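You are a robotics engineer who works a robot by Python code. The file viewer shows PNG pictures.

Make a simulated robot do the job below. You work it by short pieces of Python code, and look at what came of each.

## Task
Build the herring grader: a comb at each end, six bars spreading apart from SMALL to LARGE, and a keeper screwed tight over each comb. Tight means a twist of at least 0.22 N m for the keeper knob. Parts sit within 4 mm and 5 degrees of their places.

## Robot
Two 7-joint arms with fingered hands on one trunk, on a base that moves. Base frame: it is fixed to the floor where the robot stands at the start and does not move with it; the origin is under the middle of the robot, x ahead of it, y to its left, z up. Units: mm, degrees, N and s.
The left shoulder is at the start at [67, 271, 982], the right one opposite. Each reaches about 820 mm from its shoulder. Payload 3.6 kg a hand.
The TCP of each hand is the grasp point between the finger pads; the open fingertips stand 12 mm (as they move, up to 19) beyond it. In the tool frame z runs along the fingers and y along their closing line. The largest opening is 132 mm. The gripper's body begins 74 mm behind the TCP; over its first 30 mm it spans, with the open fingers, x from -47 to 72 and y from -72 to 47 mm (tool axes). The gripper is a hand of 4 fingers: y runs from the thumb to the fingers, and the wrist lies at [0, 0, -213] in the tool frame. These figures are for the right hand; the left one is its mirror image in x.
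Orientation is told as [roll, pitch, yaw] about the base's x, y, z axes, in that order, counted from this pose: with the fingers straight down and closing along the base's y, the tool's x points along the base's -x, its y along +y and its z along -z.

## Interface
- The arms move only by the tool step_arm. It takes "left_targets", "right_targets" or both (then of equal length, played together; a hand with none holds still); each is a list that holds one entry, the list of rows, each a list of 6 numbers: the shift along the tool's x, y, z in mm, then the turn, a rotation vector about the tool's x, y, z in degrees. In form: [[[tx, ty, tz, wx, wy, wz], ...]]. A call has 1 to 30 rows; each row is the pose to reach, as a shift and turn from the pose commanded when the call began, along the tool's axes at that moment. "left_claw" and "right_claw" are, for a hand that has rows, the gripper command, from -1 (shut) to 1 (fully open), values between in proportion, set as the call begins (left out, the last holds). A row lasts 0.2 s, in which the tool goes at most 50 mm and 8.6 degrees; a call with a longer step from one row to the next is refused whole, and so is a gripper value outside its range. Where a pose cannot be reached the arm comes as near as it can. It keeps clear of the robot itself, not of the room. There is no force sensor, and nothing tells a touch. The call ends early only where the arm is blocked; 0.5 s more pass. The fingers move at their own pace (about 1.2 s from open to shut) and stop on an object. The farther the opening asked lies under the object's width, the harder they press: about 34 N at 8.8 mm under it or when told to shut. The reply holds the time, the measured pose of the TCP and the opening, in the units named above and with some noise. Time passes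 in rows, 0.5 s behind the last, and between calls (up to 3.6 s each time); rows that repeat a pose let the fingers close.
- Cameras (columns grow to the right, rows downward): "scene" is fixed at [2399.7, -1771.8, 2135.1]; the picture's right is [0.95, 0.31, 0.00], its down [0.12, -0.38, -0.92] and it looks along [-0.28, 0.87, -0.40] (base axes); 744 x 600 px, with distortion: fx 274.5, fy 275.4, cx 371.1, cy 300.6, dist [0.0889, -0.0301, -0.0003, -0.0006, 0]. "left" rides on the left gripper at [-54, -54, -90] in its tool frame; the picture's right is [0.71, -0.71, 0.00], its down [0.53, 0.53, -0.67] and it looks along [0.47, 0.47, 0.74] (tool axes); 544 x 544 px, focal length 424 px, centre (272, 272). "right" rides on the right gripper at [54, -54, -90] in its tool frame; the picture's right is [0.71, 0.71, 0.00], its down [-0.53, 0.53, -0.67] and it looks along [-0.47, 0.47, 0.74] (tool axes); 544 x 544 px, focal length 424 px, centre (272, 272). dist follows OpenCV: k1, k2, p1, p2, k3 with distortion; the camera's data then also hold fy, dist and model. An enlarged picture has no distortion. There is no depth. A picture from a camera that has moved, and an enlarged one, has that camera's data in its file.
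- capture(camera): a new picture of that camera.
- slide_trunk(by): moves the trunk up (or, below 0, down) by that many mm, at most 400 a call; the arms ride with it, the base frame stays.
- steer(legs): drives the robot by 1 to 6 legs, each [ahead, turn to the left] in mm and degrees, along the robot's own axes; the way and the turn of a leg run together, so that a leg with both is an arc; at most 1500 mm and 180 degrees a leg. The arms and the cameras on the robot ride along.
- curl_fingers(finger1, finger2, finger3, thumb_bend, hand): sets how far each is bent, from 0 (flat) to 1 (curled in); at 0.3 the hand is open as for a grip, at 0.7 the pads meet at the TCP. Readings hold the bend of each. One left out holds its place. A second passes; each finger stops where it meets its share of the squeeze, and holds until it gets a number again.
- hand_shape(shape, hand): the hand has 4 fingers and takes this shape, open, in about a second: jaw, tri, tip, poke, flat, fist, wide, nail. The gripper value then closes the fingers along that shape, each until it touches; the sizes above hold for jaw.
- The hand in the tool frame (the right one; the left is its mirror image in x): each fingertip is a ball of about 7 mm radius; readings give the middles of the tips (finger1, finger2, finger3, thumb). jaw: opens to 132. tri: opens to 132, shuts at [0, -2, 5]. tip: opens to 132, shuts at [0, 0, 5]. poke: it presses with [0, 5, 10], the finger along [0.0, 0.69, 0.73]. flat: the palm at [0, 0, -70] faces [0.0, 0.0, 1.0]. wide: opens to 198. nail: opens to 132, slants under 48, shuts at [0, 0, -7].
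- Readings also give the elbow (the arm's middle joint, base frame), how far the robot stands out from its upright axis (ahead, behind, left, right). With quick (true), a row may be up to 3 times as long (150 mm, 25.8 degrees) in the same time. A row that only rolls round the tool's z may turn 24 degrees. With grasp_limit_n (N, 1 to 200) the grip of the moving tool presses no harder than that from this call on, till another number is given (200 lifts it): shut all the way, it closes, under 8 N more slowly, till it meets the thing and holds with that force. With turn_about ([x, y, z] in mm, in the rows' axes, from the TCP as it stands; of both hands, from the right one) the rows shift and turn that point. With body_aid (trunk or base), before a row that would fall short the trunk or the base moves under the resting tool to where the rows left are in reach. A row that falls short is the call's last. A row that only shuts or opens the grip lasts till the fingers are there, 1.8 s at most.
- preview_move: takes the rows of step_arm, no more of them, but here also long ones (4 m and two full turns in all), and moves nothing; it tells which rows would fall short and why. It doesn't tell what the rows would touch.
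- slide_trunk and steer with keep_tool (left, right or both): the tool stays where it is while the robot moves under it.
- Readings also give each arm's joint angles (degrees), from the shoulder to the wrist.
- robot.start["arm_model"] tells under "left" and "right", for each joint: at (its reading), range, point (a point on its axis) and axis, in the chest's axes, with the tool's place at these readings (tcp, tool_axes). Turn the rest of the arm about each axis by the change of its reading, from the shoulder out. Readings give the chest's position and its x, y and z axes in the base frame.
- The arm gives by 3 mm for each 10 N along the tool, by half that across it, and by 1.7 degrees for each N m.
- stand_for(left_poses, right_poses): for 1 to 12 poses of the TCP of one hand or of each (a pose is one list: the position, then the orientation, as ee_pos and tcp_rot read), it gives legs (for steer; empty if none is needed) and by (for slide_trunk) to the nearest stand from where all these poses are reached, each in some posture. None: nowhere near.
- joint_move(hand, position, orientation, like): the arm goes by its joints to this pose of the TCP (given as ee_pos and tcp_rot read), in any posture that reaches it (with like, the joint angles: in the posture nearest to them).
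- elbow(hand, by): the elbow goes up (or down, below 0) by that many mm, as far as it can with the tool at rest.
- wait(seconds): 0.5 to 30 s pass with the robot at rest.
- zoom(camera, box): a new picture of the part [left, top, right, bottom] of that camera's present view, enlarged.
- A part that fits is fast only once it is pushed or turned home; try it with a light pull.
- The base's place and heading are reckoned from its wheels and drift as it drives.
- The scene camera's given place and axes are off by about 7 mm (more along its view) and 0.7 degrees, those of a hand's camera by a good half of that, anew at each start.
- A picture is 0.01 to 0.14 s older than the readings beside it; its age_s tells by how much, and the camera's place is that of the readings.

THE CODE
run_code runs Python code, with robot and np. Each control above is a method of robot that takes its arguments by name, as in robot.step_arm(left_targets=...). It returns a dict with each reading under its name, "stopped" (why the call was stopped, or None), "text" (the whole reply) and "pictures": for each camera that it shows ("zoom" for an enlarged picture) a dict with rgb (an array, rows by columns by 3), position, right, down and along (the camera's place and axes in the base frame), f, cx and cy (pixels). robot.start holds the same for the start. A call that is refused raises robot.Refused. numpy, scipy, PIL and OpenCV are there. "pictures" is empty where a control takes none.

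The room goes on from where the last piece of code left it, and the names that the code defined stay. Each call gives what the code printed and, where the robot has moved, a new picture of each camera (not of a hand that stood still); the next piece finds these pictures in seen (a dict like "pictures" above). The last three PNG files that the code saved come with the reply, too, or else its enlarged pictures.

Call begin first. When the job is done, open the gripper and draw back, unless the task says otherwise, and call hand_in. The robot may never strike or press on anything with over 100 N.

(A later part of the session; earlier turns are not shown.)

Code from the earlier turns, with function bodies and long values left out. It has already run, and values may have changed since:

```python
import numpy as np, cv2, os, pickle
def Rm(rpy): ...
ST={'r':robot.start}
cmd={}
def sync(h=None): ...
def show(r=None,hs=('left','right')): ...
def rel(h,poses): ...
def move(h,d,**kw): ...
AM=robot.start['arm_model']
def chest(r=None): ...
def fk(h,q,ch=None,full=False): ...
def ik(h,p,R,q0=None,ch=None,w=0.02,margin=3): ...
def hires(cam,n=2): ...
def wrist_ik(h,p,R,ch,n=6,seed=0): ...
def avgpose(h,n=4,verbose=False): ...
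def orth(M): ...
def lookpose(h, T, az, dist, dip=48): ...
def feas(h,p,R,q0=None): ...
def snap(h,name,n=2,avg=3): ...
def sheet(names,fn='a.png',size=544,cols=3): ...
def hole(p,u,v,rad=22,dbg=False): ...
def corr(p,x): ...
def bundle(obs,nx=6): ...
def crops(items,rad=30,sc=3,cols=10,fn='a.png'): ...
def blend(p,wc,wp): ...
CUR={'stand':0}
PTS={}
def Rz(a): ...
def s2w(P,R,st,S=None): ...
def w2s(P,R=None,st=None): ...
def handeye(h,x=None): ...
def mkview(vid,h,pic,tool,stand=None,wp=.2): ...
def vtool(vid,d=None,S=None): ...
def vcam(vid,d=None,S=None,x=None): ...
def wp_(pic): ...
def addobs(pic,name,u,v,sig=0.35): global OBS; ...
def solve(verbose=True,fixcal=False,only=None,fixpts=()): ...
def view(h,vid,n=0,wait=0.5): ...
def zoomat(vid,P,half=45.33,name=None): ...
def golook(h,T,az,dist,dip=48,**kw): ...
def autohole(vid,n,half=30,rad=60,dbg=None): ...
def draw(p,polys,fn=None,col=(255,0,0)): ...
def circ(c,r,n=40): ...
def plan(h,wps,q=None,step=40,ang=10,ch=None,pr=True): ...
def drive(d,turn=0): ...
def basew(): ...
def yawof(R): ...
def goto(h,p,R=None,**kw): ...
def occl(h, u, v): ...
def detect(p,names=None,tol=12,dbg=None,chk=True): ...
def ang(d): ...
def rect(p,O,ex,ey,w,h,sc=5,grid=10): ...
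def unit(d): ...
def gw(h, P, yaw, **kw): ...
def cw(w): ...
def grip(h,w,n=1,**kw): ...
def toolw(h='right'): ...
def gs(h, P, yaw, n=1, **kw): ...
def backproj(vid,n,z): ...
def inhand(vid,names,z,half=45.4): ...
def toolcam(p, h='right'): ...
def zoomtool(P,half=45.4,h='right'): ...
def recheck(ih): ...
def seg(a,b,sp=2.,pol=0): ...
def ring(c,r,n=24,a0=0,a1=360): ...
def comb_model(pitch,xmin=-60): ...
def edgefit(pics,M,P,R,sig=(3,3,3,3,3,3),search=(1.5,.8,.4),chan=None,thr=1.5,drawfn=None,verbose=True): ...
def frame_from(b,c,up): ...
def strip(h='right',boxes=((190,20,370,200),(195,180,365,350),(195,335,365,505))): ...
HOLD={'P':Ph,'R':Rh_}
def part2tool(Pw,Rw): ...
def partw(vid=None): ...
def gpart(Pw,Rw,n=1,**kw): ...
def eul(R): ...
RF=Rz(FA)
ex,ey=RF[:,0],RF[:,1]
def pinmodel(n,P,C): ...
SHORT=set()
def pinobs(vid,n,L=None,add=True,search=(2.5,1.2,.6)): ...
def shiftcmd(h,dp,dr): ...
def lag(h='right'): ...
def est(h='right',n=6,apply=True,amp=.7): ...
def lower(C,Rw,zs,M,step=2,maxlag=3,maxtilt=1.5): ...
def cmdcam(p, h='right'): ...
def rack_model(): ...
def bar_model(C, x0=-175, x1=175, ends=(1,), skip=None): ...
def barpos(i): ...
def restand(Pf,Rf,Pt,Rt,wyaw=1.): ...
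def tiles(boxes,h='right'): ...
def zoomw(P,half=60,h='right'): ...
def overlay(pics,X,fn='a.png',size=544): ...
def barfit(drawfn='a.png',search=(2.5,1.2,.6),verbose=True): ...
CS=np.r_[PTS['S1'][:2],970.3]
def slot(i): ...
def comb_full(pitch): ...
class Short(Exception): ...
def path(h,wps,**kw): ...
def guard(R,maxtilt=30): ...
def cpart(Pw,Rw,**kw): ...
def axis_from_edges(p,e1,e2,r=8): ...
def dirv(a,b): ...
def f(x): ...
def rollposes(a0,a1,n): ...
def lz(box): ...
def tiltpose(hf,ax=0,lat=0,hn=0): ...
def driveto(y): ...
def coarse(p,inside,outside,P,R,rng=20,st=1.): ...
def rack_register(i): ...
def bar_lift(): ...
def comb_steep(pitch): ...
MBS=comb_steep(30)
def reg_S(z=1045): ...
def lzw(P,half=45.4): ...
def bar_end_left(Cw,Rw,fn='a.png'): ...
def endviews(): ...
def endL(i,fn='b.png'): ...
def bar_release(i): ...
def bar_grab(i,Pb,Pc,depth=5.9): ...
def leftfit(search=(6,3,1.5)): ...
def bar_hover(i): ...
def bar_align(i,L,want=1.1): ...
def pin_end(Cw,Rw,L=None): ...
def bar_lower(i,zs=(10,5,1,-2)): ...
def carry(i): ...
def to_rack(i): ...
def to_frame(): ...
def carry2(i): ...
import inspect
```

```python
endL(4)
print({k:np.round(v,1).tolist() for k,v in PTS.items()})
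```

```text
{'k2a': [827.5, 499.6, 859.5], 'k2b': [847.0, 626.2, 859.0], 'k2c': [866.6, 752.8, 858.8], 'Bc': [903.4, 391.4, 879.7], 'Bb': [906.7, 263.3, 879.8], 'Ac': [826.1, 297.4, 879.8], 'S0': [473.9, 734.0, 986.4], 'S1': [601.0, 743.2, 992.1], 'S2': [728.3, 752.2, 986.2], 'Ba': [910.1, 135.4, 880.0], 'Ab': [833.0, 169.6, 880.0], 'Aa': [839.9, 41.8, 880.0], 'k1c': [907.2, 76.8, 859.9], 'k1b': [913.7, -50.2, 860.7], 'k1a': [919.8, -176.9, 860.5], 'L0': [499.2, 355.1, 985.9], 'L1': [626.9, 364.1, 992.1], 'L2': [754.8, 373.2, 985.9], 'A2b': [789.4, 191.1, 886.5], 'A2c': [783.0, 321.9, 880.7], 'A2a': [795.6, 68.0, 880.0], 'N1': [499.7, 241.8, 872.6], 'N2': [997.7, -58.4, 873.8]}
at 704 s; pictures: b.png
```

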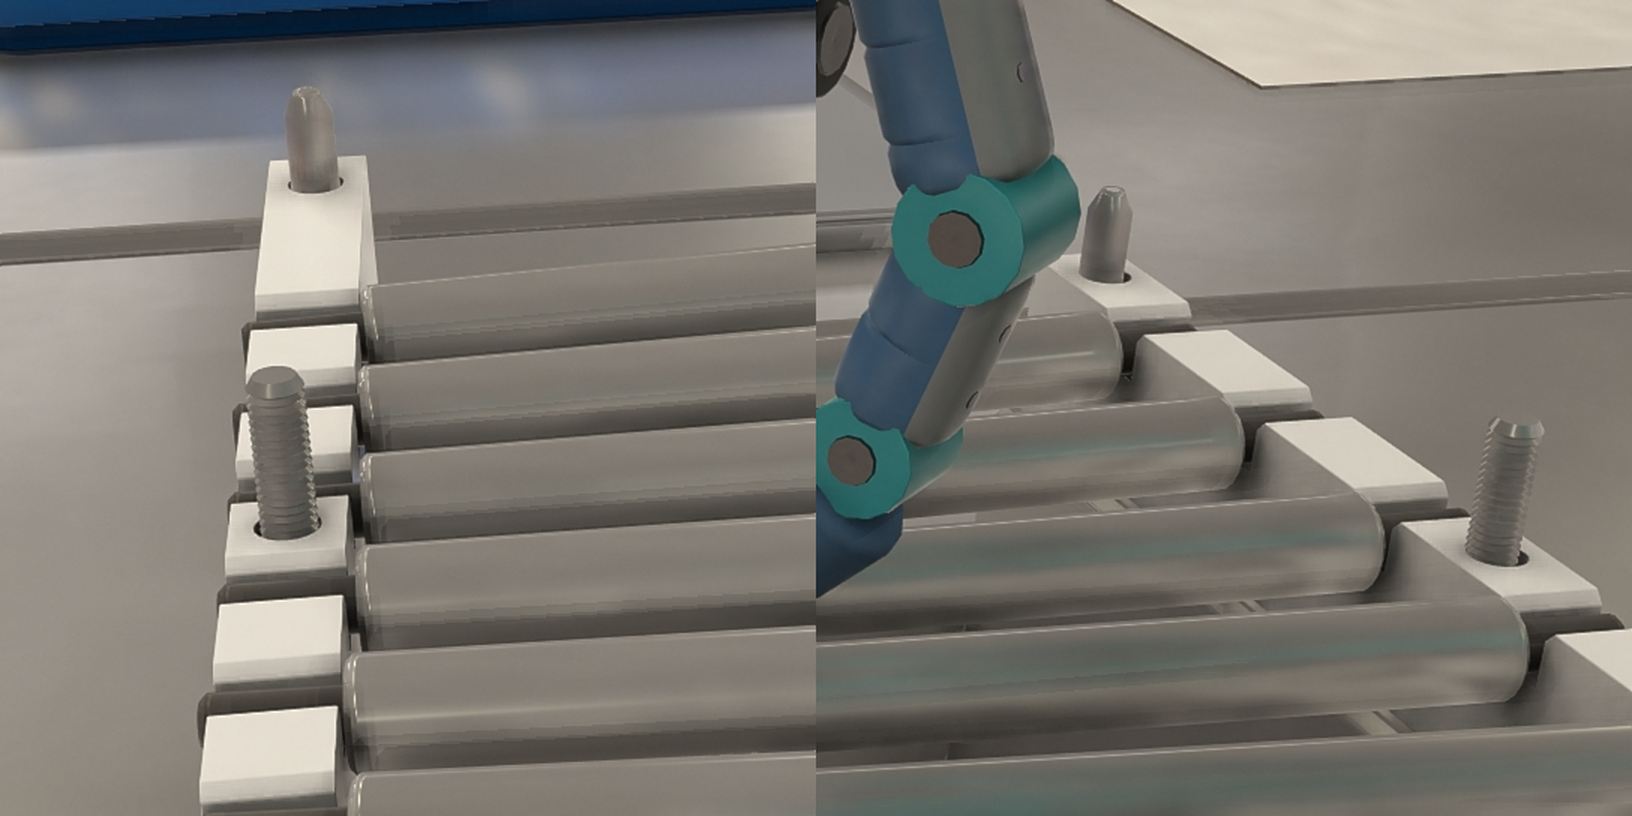

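```python
def planw(wps,back=0,dz=0):
    # wps: world (P,yaw); back = extra forward travel of base (mm)
    d=np.array([np.cos(np.radians(94)),np.sin(np.radians(94)),0])*back+[0,0,dz]
    q=None; old=cmd['right']
    try:
        for P,y in wps:
            p,R=w2s(np.array(P,float)-d,Rm([0,0,y]) if np.isscalar(y) else y)
            q=plan('right',[(p,R)],q=q); cmd['right']=(p,R)
    finally: cmd['right']=old
for b in (0,70,140):
    print(b); planw([([847,626,1050],36),([847,626,862],36),([847,626,1030],36),([601,743,1030],-41),([601,743,980],-41)],b)
print(AM['right']['range'])
```

```text
0
  end q [35, 86, -36, 62, 91, -87, -48] worst err 0.0 min margin 19 elbow z 1274
  end q [31, 67, -42, 42, 86, -70, -57] worst err 0.0 min margin 32 elbow z 1177
  end q [34, 85, -37, 62, 91, -85, -48] worst err 0.0 min margin 30 elbow z 1197
  end q [55, 62, -45, 72, 77, -94, 62] worst err 0.0 min margin 21 elbow z 1229
  end q [52, 59, -48, 70, 76, -88, 61] worst err 0.0 min margin 24 elbow z 1209
70
  end q [18, 103, -38, 78, 108, -74, -48] worst err 0.0 min margin 18 elbow z 1279
  end q [17, 80, -45, 63, 95, -61, -50] worst err 0.0 min margin 45 elbow z 1214
  end q [18, 101, -39, 78, 106, -72, -47] worst err 0.0 min margin 43 elbow z 1239
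  end q [46, 74, -44, 93, 83, -90, 71] worst err 0.0 min margin 25 elbow z 1245
  end q [43, 71, -47, 91, 80, -85, 71] worst err 0.0 min margin 28 elbow z 1224
140
  end q [17, 118, -56, 90, 124, -57, -55] worst err 0.0 min margin 16 elbow z 1285
  end q [14, 93, -61, 77, 109, -45, -52] worst err 0.0 min margin 33 elbow z 1272
  end q [17, 116, -57, 90, 122, -55, -55] worst err 0.0 min margin 31 elbow z 1299
  end q [40, 87, -45, 110, 89, -82, 77] worst err 0.0 min margin 32 elbow z 1284
  end q [36, 84, -48, 108, 83, -77, 77] worst err 0.0 min margin 35 elbow z 1259
[[-66.0, 170.0], [-23.0, 147.0], [-147.0, 147.0], [2.0, 144.0], [-164.0, 164.0], [-115.0, 115.0], [-172.0, 172.0]]
at 704 s; pictures: none, as the robot has not moved
```

```python
gw('right',[540,547,1075],44); gw('right',[845,615,1075],36.2); gw('right',[847,626,935],36.2,step=25); est(n=4)
K2=PTS['k2b'].copy(); K2[2]=860.3; RK2=Rz(81.2)
MK=np.array(sum([seg([-139,y,0],[139,y,0],3) for y in (-8,8)],[])+seg([140,-7,0],[140,7,0],1.2)+seg([-140,-7,0],[-140,7,0],1.2)+ring([0,0,0],4.4)+ring([128,0,0],4.4)+ring([-128,0,0],4.4))
zz=[cmdcam(zoomw(K2+RK2@[x,0,0],hf)) for x,hf in ((-5,70),(60,60),(128,45.4))]
overlay(zz,MK[:,:3]@RK2.T+K2); show(hs=['right'])
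```

```text
est [0.37, 2.2, -0.4, -0.16, 0.28, 0.19]
right [862.2 595.  935.4] [ 0.   0.3 35.7] w 44.6 q [ 30  76 -38  54  87 -77 -52] el [ 759  333 1218]
 t 709.9 base [197.6, 163.9, 93.1] chest [196.0, 165.5, 1274.0] trunk [-552.0, 123.0] stopped None
at 710 s; pictures: scene, right, a.png
```

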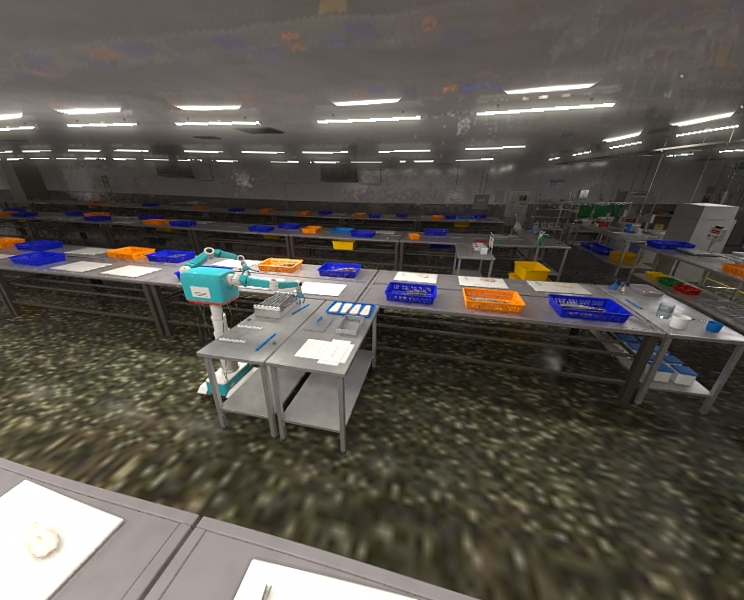

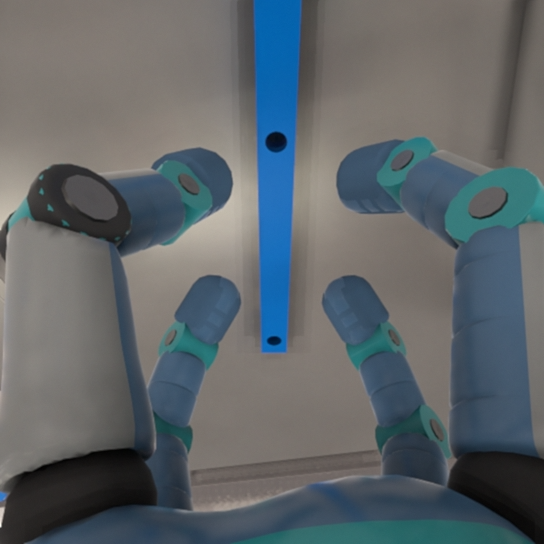

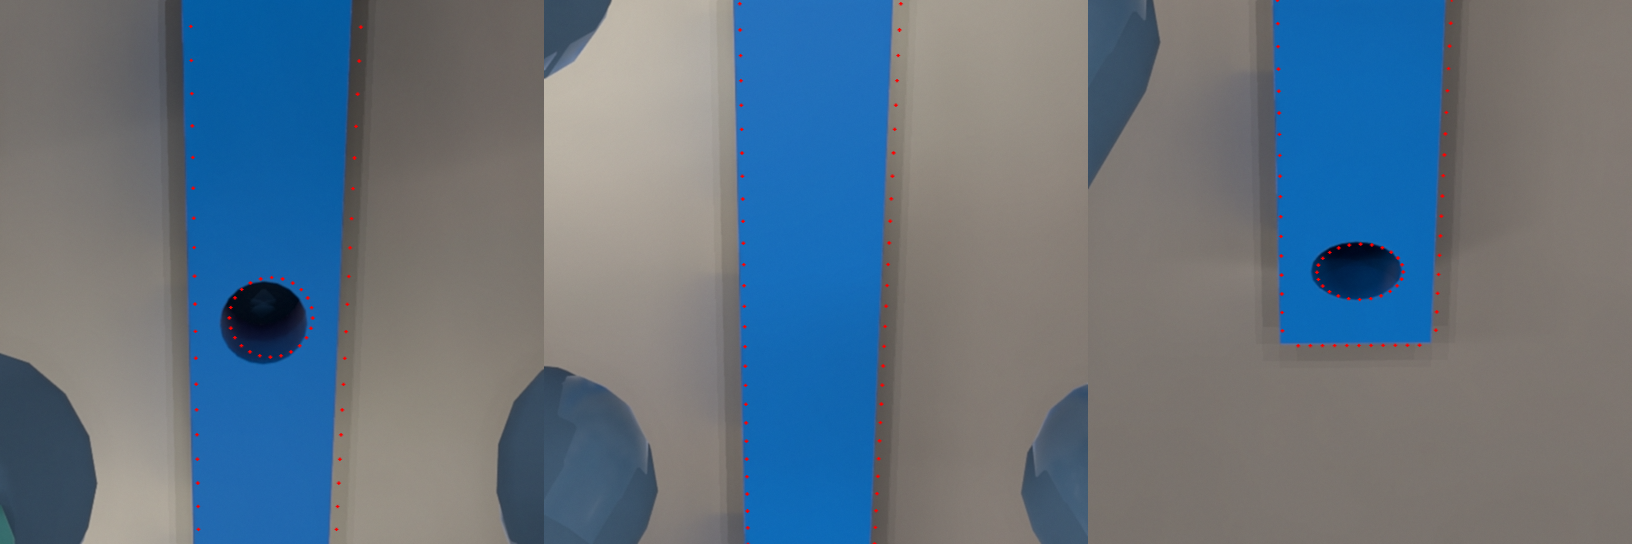

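```python
MK=np.array(sum([seg([-139,y,0],[139,y,0],3) for y in (-8,8)],[])+seg([140,-7,0],[140,7,0],1.2)+seg([-140,-7,0],[-140,7,0],1.2)+ring([0,0,0],4.6)+ring([128,0,0],4.6)+ring([-128,0,0],4.6))
K2,RK2=edgefit(zz,MK,K2,RK2,sig=(3,3,3,.001,.5,1),search=(2,1,.5),thr=4,drawfn='b.png'); print(K2,eul(RK2))
def kfit(drawfn='a.png',search=(2.5,1.2,.6),verbose=True,roll=.001,gripped=True):
    z=strip(boxes=((200,0,370,170),(200,170,370,340),(200,330,370,500)))
    M=MK[(MK[:,0]>-62)]
    if gripped: M=M[~((M[:,0]>-22)&(M[:,0]<28)&(np.abs(M[:,1])>7))]
    return edgefit(z,M,HOLD['P'],HOLD['R'],sig=(2,2,2,roll,2,2),search=search,thr=4.,drawfn=drawfn,verbose=verbose)
def rel_hold(Pw,Rw):
    Pq,Rq=s2w(*cmd['right'],CUR['stand']); HOLD['P'],HOLD['R']=Rq.T@(Pw-Pq),Rq.T@Rw; return Pq,Rq
yk=eul(RK2)[2]-45
gw('right',np.r_[K2[:2],885],yk,step=15); est(n=2,amp=.5); gw('right',np.r_[K2[:2],868],yk,step=5); est(n=4,amp=.5)
Pq,Rq=rel_hold(K2,RK2); Po,Ro=kfit(gripped=False); print('keeper from TCP',Rq@Po,eul(Rq@Ro),Pq); show(hs=['right']); print(ST['r']['right_fingertips'])
```

```text
edges 179 inl 179 med 0.15 dx [1.53, -0.73, -1.96, -0.0, -0.23, 0.17] sd [0.12, 0.02, 0.27, 0.0, 0.08, 0.01]
[848.  627.6 858.3] [-0.0, -0.23, 81.37]
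est [0.64, -0.35, -1.0, -0.1, -0.09, 0.01]
est [0.75, -0.47, -0.14, -0.08, -0.1, 0.01]
edges 191 inl 191 med 0.18 dx [-1.63, -0.39, 0.11, -0.0, 0.21, -0.01] sd [0.1, 0.01, 0.12, 0.0, 0.04, 0.01]
keeper from TCP [-0.6 -1.2 -9.4] [-0.0, -0.03, 81.36] [848.8 627.2 867.9]
right [863.3 594.8 867.8] [-0.1  0.  35.7] w 44.6 q [ 31  67 -40  44  84 -71 -57] el [ 737  350 1180]
 t 714.9 base [197.6, 163.9, 93.1] chest [196.0, 165.6, 1274.0] trunk [-552.0, 123.0] stopped None
[[28.9, 0.4, 4.5], [-0.2, 29.3, 6.0], [-29.7, 0.3, 5.2], [0.2, -28.7, 4.4]]
at 715 s; pictures: scene, right, b.png, a.png
```

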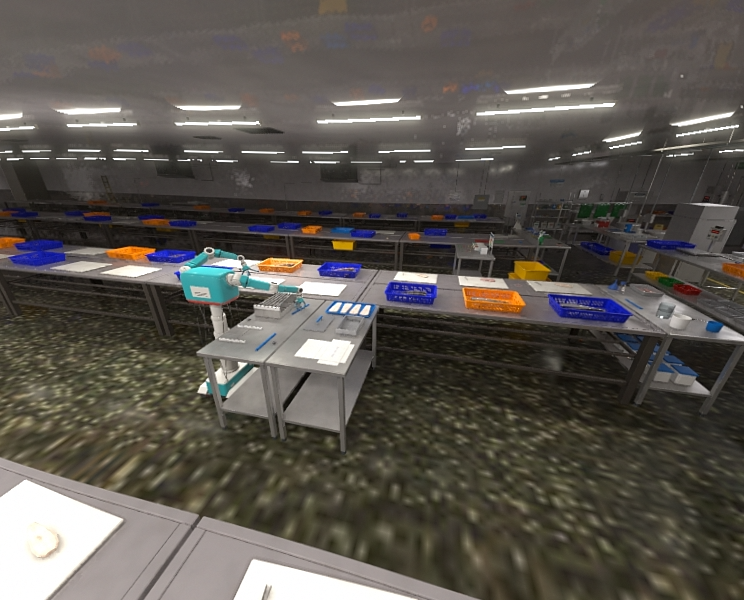

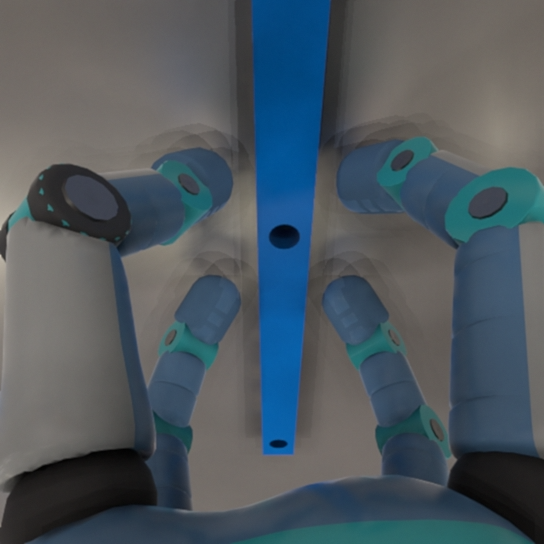

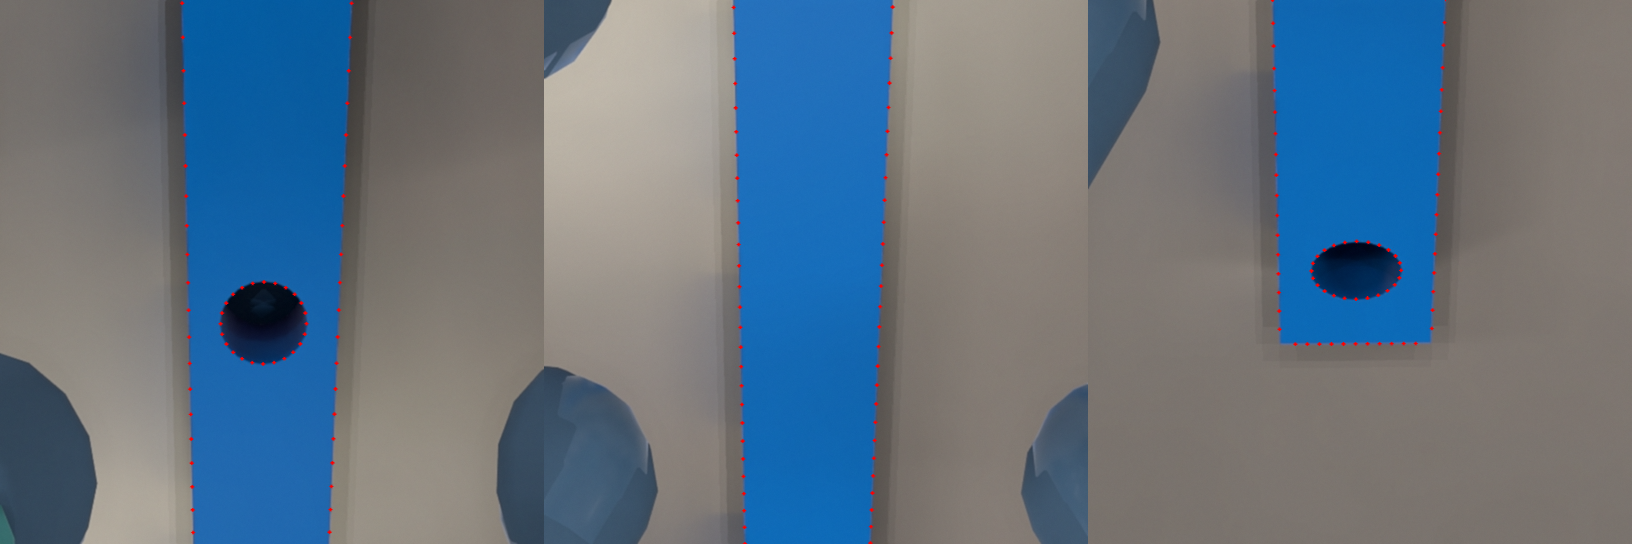

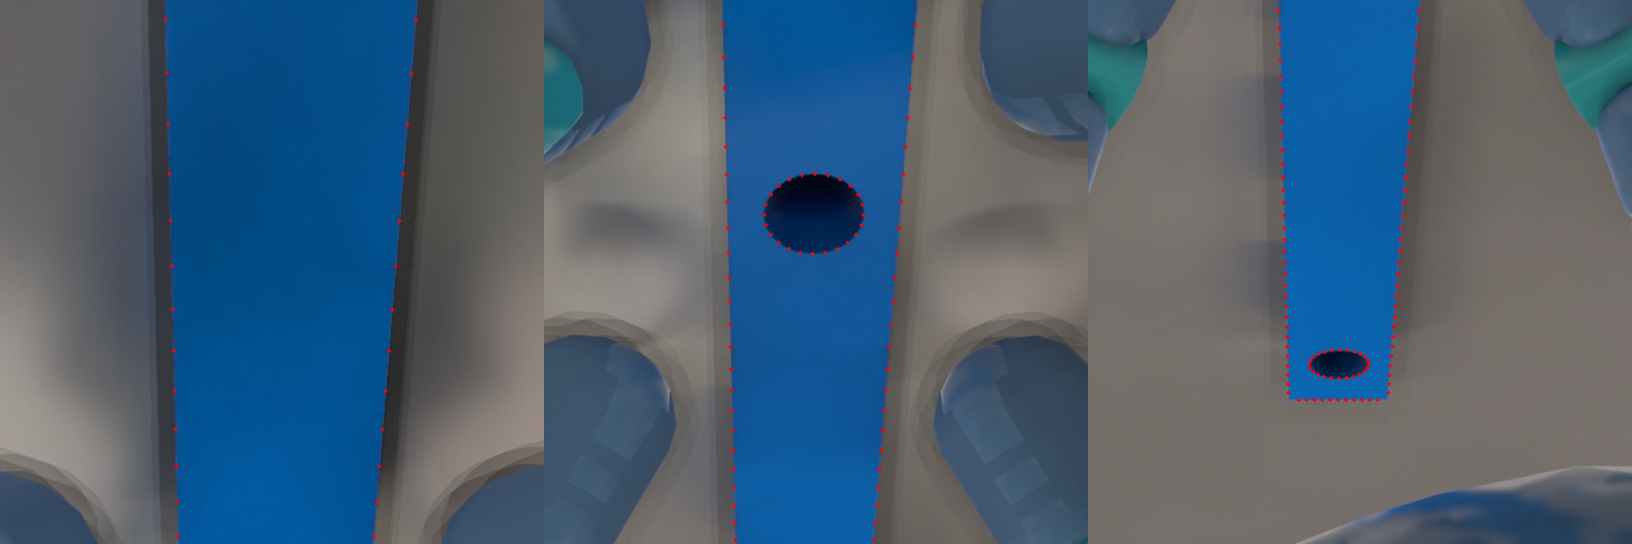

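```python
HOLD['P'],HOLD['R']=Po,Ro
move('right',[-.6,-.8,0]); grip('right',34,2)
for k in range(5):
    dz=-3 if k==0 else -1.2
    move('right',[0,0,dz],step=1.5); HOLD['P']=HOLD['P']+[0,0,dz]
    HOLD['P'],HOLD['R']=kfit(None,verbose=False); Rq=toolw()[1]
    print(round(cmd['right'][0][2],1),(Rq@HOLD['P']).round(1),lag().round(1),[t[2] for t in ST['r']['right_fingertips']],ST['r']['right_gripper_width'])
    if HOLD['P'][2]<2.6: break
```

```text
w 33.0 tips [[20.5, -0.3, 3.1], [-0.3, 20.2, 4.0], [-20.0, -0.2, 3.7], [-0.1, -21.2, 3.6]] bend [0.62, 0.62, 0.62, 0.6]
864.9 [ 0.8 -0.7 -6.1] [-0.8  1.5  0.4 -0.   0.  -0. ] [4.6, 5.2, 4.5, 5.2] 35.3
863.7 [ 1.6 -0.2 -5.1] [-1.1 -0.2  0.1 -0.   0.  -0. ] [4.6, 5.2, 4.5, 5.2] 35.3
862.5 [ 1.   0.1 -4.3] [-1.6  0.1  0.  -0.   0.  -0. ] [4.6, 5.2, 4.5, 5.2] 35.3
861.3 [ 1.  -0.8 -3.7] [-0.3  1.1  0.8  0.1  0.1 -0. ] [4.6, 5.2, 4.5, 5.2] 35.2
860.1 [ 1.1 -0.5 -3.6] [-0.4  0.8  1.9  0.1  0.  -0. ] [4.6, 5.2, 4.5, 5.2] 35.1
at 719 s; pictures: scene, right, 1592_zoom.png, 1593_zoom.png, 1594_zoom.png
```

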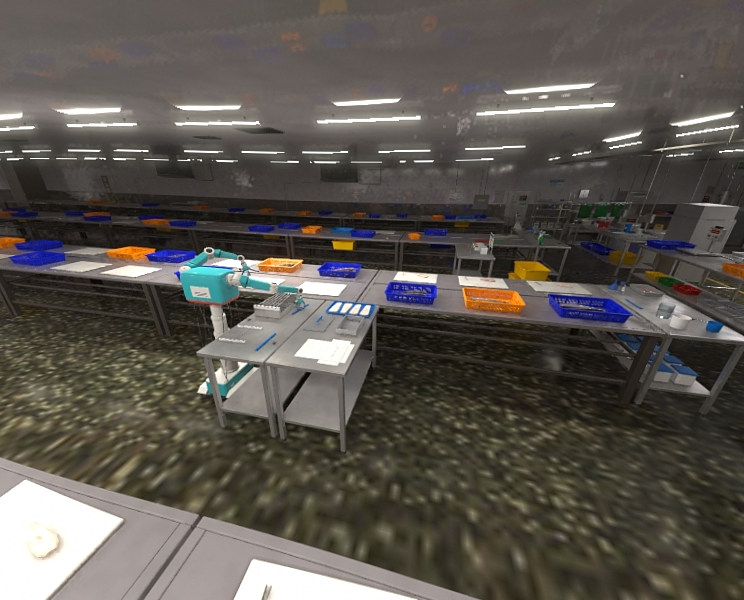

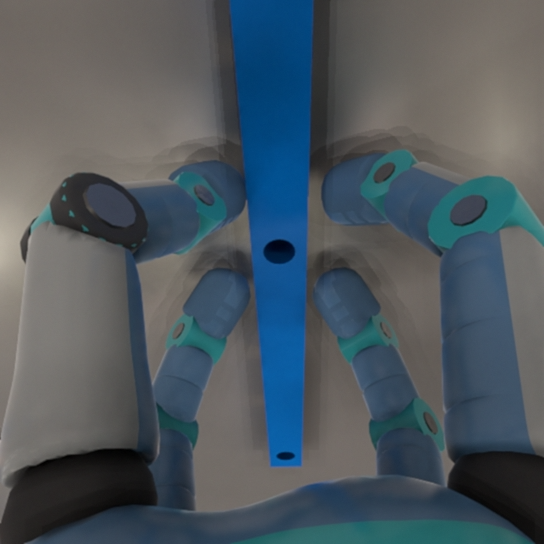

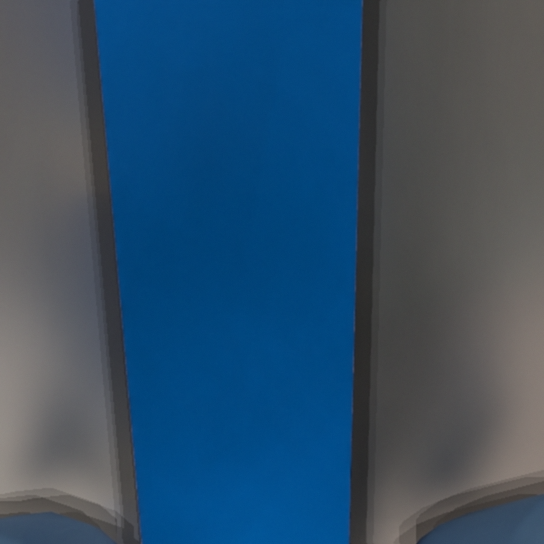

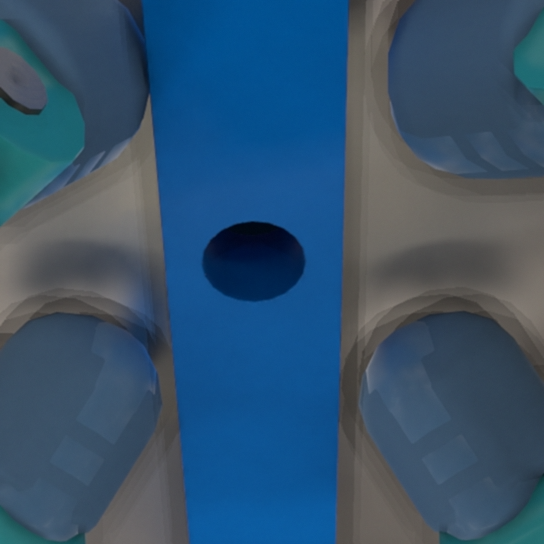

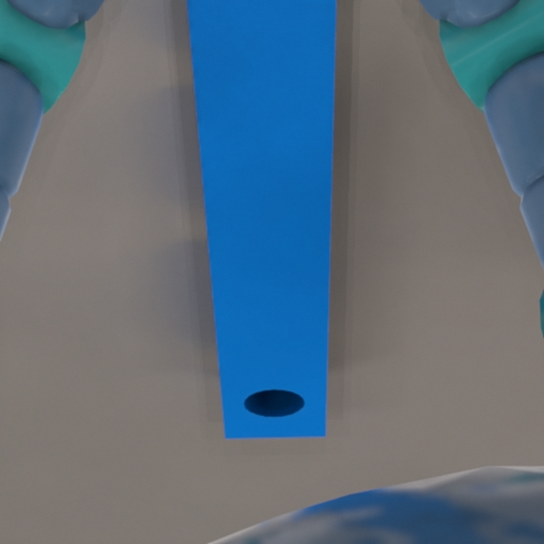

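```python
move('right',[.6,0,0]); grip('right',0,3,grasp_limit_n=20)
HOLD['P'],HOLD['R']=kfit(None); print(HOLD['P'],lag().round(1))
move('right',[0,0,8],step=2); HOLD['P'],HOLD['R']=kfit(None); print(HOLD['P'],eul(partw()[1]))
move('right',[0,0,20],step=5); HOLD['P'],HOLD['R']=kfit(); print(HOLD['P'],eul(partw()[1])); show(hs=['right']); print(ST['r']['right_fingertips'])
```

```text
w 24.8 tips [[16.2, -0.2, 4.2], [0.0, 16.8, 4.2], [-17.5, -0.4, 3.9], [-0.2, -17.1, 4.5]] bend [0.65, 0.64, 0.64, 0.62]
edges 159 inl 159 med 0.21 dx [0.0, 0.85, 0.62, -0.0, 0.03, -0.67] sd [0.11, 0.01, 0.13, 0.0, 0.04, 0.01]
[ 0.  -0.5  3. ] [-1.1  0.2  1.2  0.1  0.1 -0. ]
edges 160 inl 160 med 0.23 dx [0.09, 0.02, -0.07, -0.0, 0.21, 0.01] sd [0.11, 0.01, 0.13, 0.0, 0.04, 0.01]
[-0.  -0.4  3.1] [0.04, 0.27, 82.95]
edges 160 inl 160 med 0.29 dx [0.13, -0.01, -0.14, -0.0, -0.0, 0.01] sd [0.11, 0.01, 0.12, 0.0, 0.04, 0.01]
[-0.1 -0.3  3.2] [0.04, 0.27, 82.95]
right [862.5 595.9 888.7] [-0.1  0.  35.7] w 24.8 q [ 30  70 -39  48  84 -73 -54] el [ 749  345 1190]
 t 723.4 base [197.6, 163.9, 93.1] chest [196.1, 165.6, 1274.0] trunk [-552.0, 123.0] stopped None
[[16.2, -0.2, 4.2], [0.0, 16.8, 4.2], [-17.5, -0.4, 3.9], [-0.2, -17.1, 4.5]]
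at 723 s; pictures: scene, right, a.png
```

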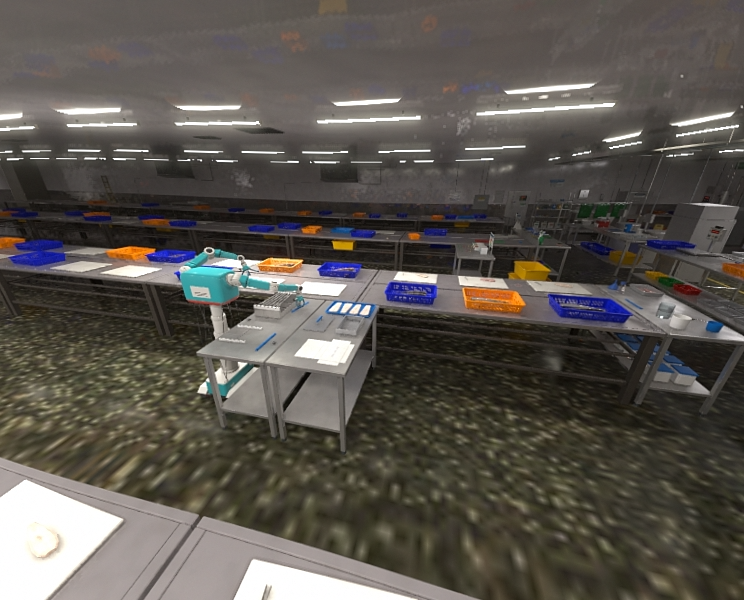

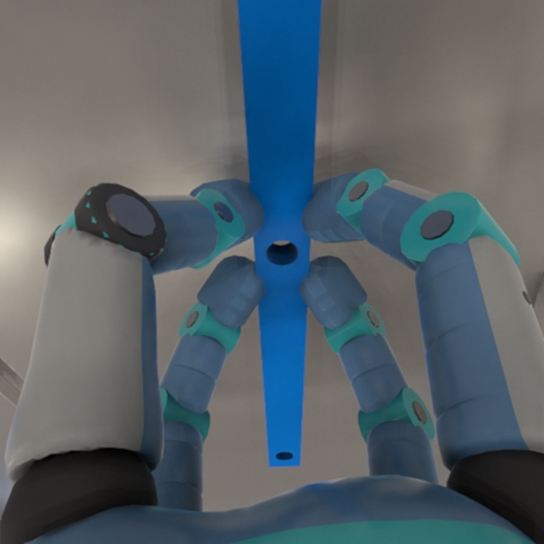

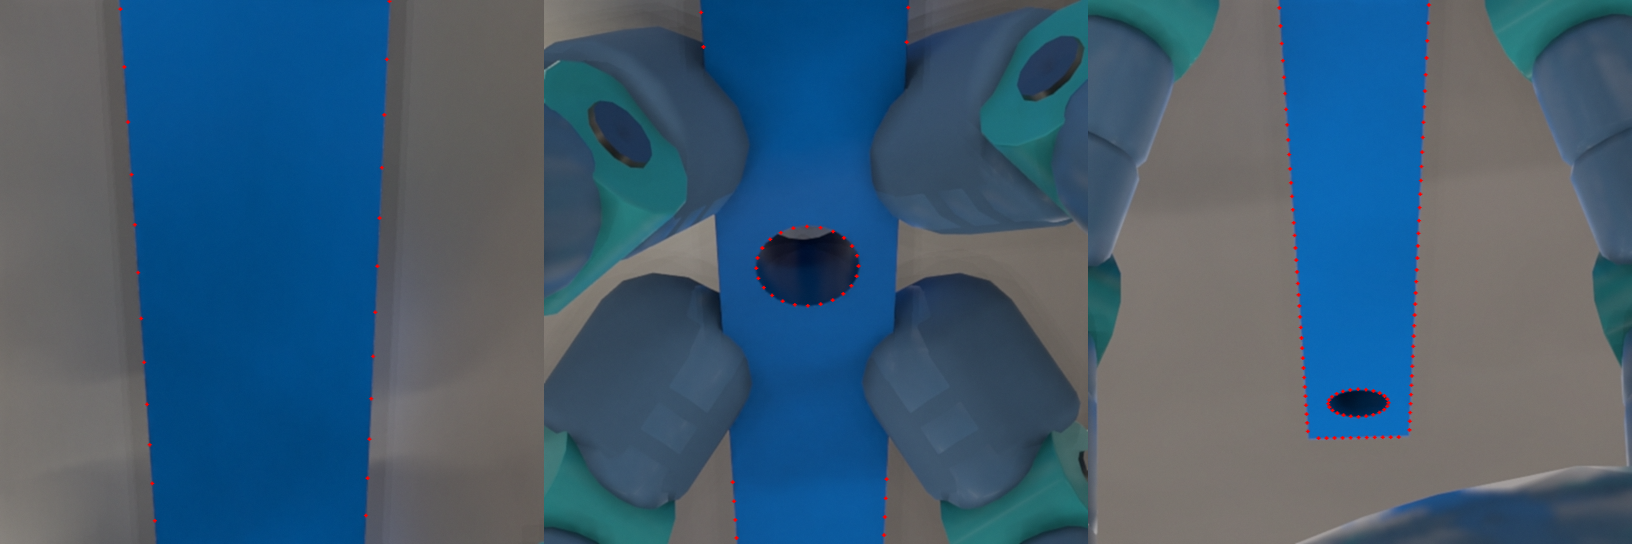

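```python
move('right',[0,0,160],step=20); cpart(np.r_[CS[:2],1045]+ey*26,RF,step=25,ang=5)
HOLD['P'],HOLD['R']=kfit(None); print(HOLD['P'])
cpart(np.r_[CS[:2],1010]+ey*26,RF,step=10); est(n=4,amp=.5)
zs1=[cmdcam(zoomw(CS+RF@[x,0,z],hf)) for x,z,hf in ((-35,0,80),(0,10,60),(60,0,70),(128,5,45.4))]
X=np.vstack([MBS[:,:3]@RF.T+CS]+[pinmodel(n,PTS[n],zs1[0]['position'])[:,:3]+PTS[n] for n in ('S1','S2')])
overlay(zs1,X); show(hs=['right'])
```

```text
edges 155 inl 155 med 0.27 dx [0.09, -0.02, -0.03, -0.0, 0.1, -0.0] sd [0.11, 0.01, 0.12, 0.0, 0.04, 0.01]
[-0.2 -0.2  3.2]
est [-1.37, 0.31, 1.64, 0.32, 0.07, 0.24]
right [ 614.4  741.4 1015.5] [  0.4   0.  -42.9] w 24.6 q [ 56  55 -42  62  71 -94  59] el [ 665  456 1220]
 t 734.2 base [197.6, 163.9, 93.1] chest [196.3, 165.7, 1275.8] trunk [-552.0, 123.0] stopped None
at 734 s; pictures: scene, right, a.png
```

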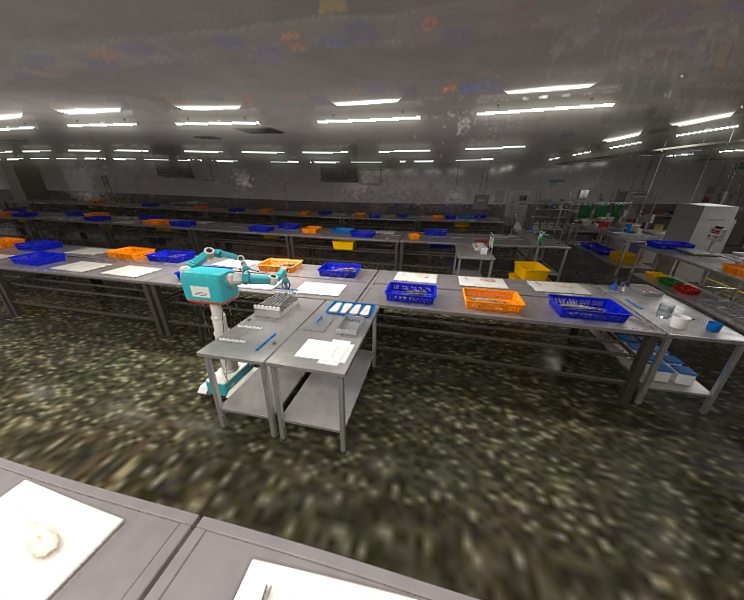

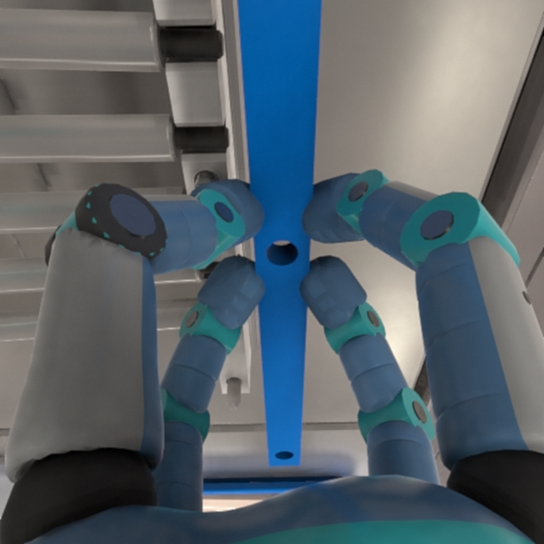

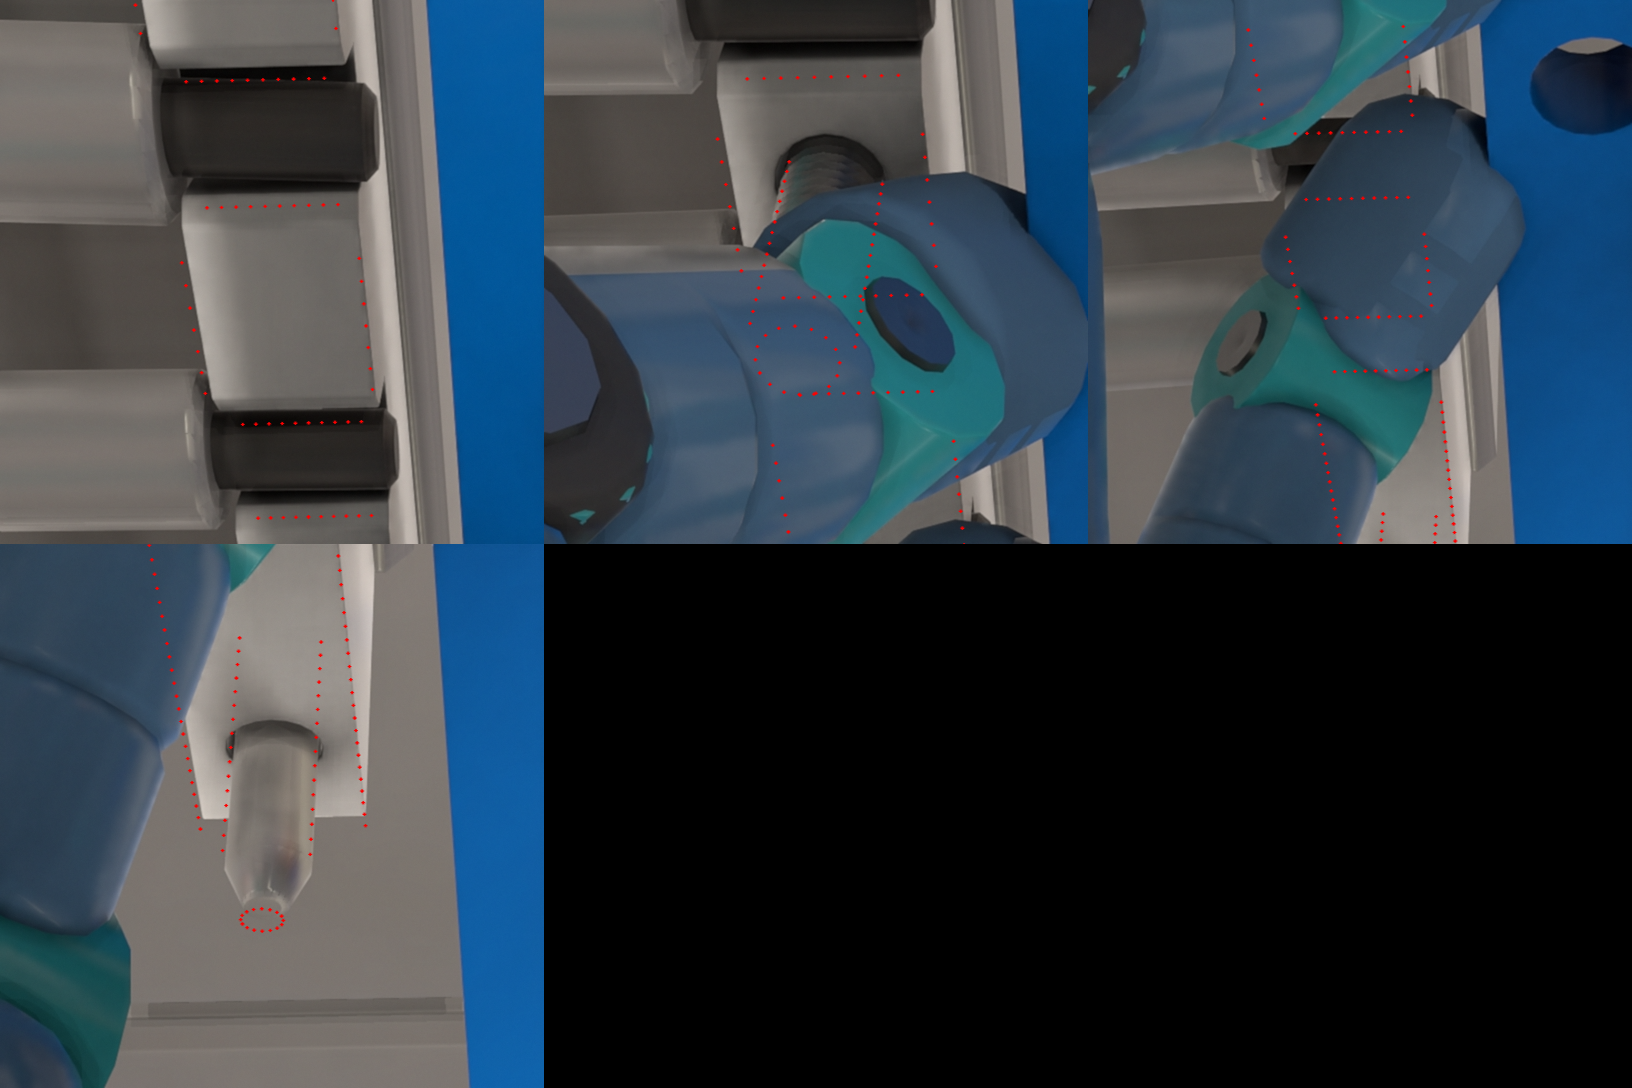

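```python
print(SHORT)
cpart(np.r_[CS[:2],1010]+ey*26+ex*42,RF,step=10); est(n=2,amp=.5)
zs1=[cmdcam(zoomw(CS+RF@[x,0,z],hf)) for x,z,hf in ((-25,0,80),(0,12,70),(128,5,45.4))]
X=np.vstack([MBS[:,:3]@RF.T+CS]+[pinmodel(n,PTS[n],zs1[0]['position'])[:,:3]+PTS[n] for n in ('S1','S2')])
overlay(zs1,X); show(hs=['right'])
```

```text
set()
est [1.06, 0.3, -0.31, 0.17, 0.13, -0.26]
right [ 658.7  743.7 1013.2] [  0.2  -0.1 -43.4] w 24.6 q [ 56  56 -41  55  71 -93  51] el [ 669  451 1218]
 t 737.1 base [197.6, 163.9, 93.1] chest [196.3, 165.7, 1275.8] trunk [-552.0, 123.0] stopped None
at 737 s; pictures: scene, right, a.png
```

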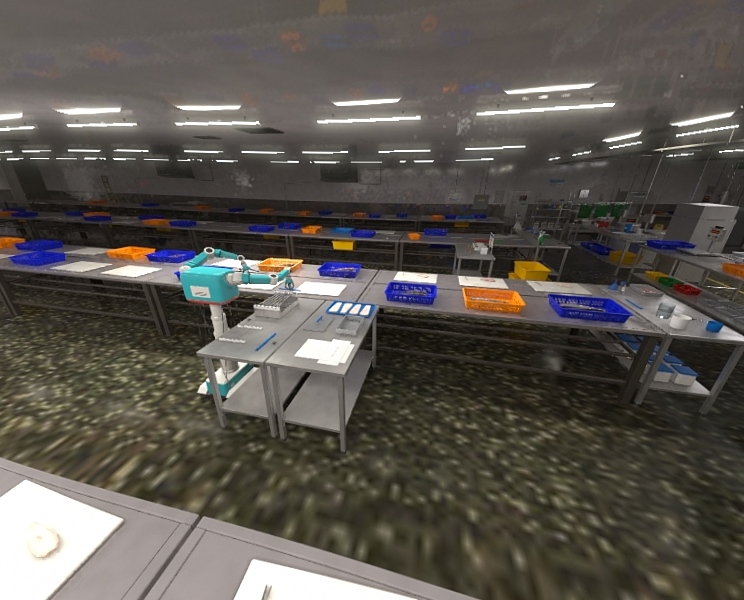

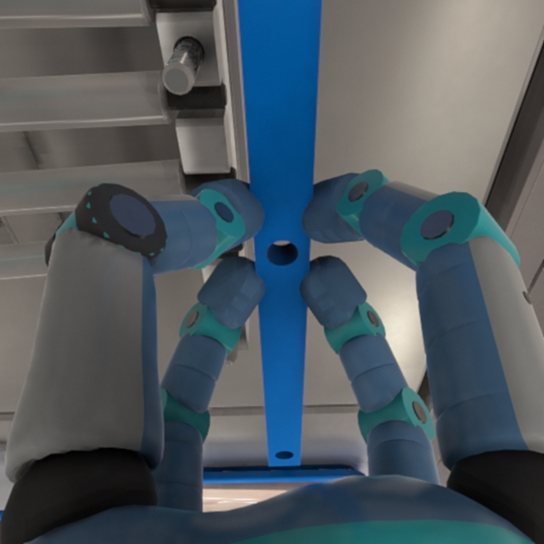

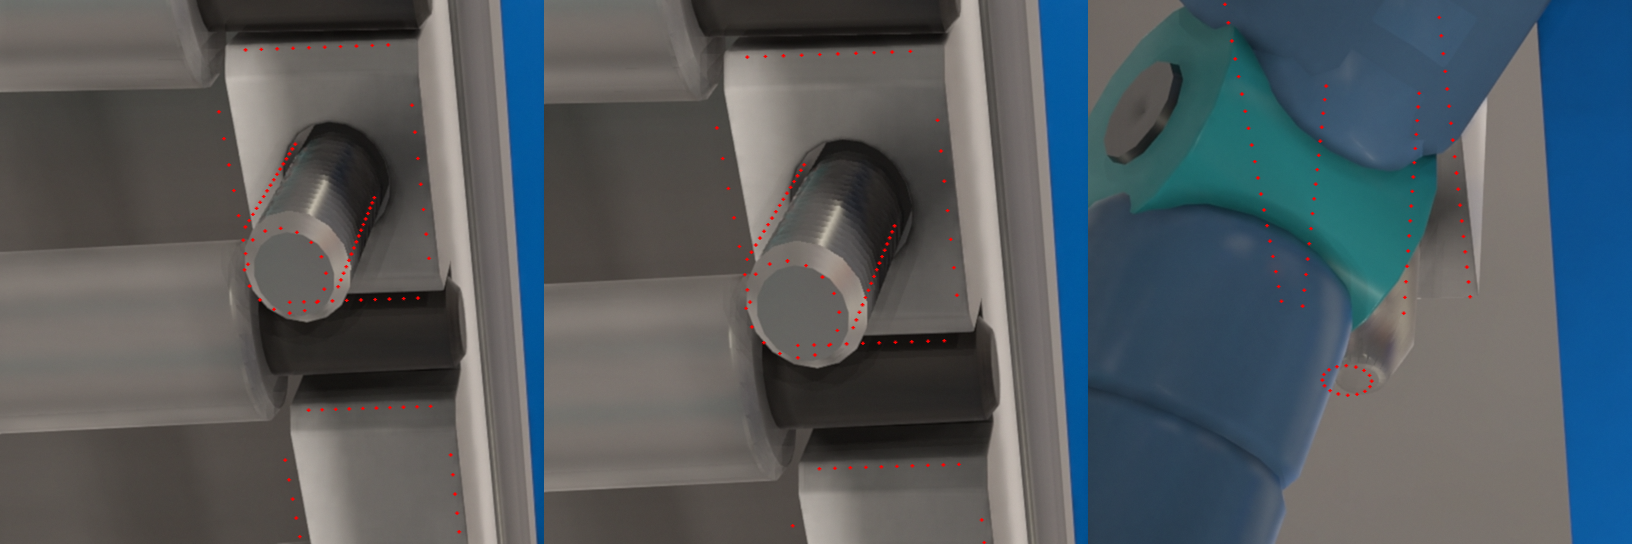

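```python
def barx(i,end,pics,z=True):
    Cs,Rs=slot(i); C=Rs.T@(pics[0]['position']-Cs); sg=1 if end=='S' else -1
    M=bar_model(C,*sorted((sg*140,sg*172)),ends=()); M=np.vstack([M,M+[1,0,0,0,0,0],M+[2,0,0,0,0,0]])
    Pf,Rf=edgefit(pics,M,Cs+[0,0,-1.7],Rs,sig=(.001,3,3 if z else .001,.001,.001,.001),search=(2.5,1.2,.6),thr=2,drawfn=None,verbose=False)
    return RF.T@(Pf-Cs),M[:,:3]@Rf.T+Pf
def studfit(n,pic,dz=0.,sigz=.001):
    M=np.array(ring([0,0,0],3,32)); 
    Pf,Rf=edgefit([pic],M,PTS[n]+[0,0,dz],RF,sig=(3,3,sigz,.001,.001,.001),search=(1.2,.6,.3),thr=1.,drawfn=None,verbose=False)
    return RF.T@(Pf-PTS[n]),M[:,:3]@Rf.T+Pf
cpart(np.r_[CS[:2],1010]+ey*26+ex*26,RF,step=10); est(n=2,amp=.5)
pa=cmdcam(zoomw(CS+RF@[-15,-28,-5],70)); pb=cmdcam(zoomw(PTS['S1'],45.4))
d2,X2=barx(2,'S',[pa]); ds,Xs=studfit('S1',pb,dz=d2[2]); print('bar2',d2.round(2),'stud',ds.round(2))
overlay([pa,pb],np.vstack([X2,Xs]))
```

```text
est [-1.04, -0.8, 0.62, -0.43, -0.01, -0.26]
bar2 [ 0.4 -0.  -1.7] stud [ 0.6 -0.2 -1.7]
at 739 s; pictures: scene, right, a.png
```

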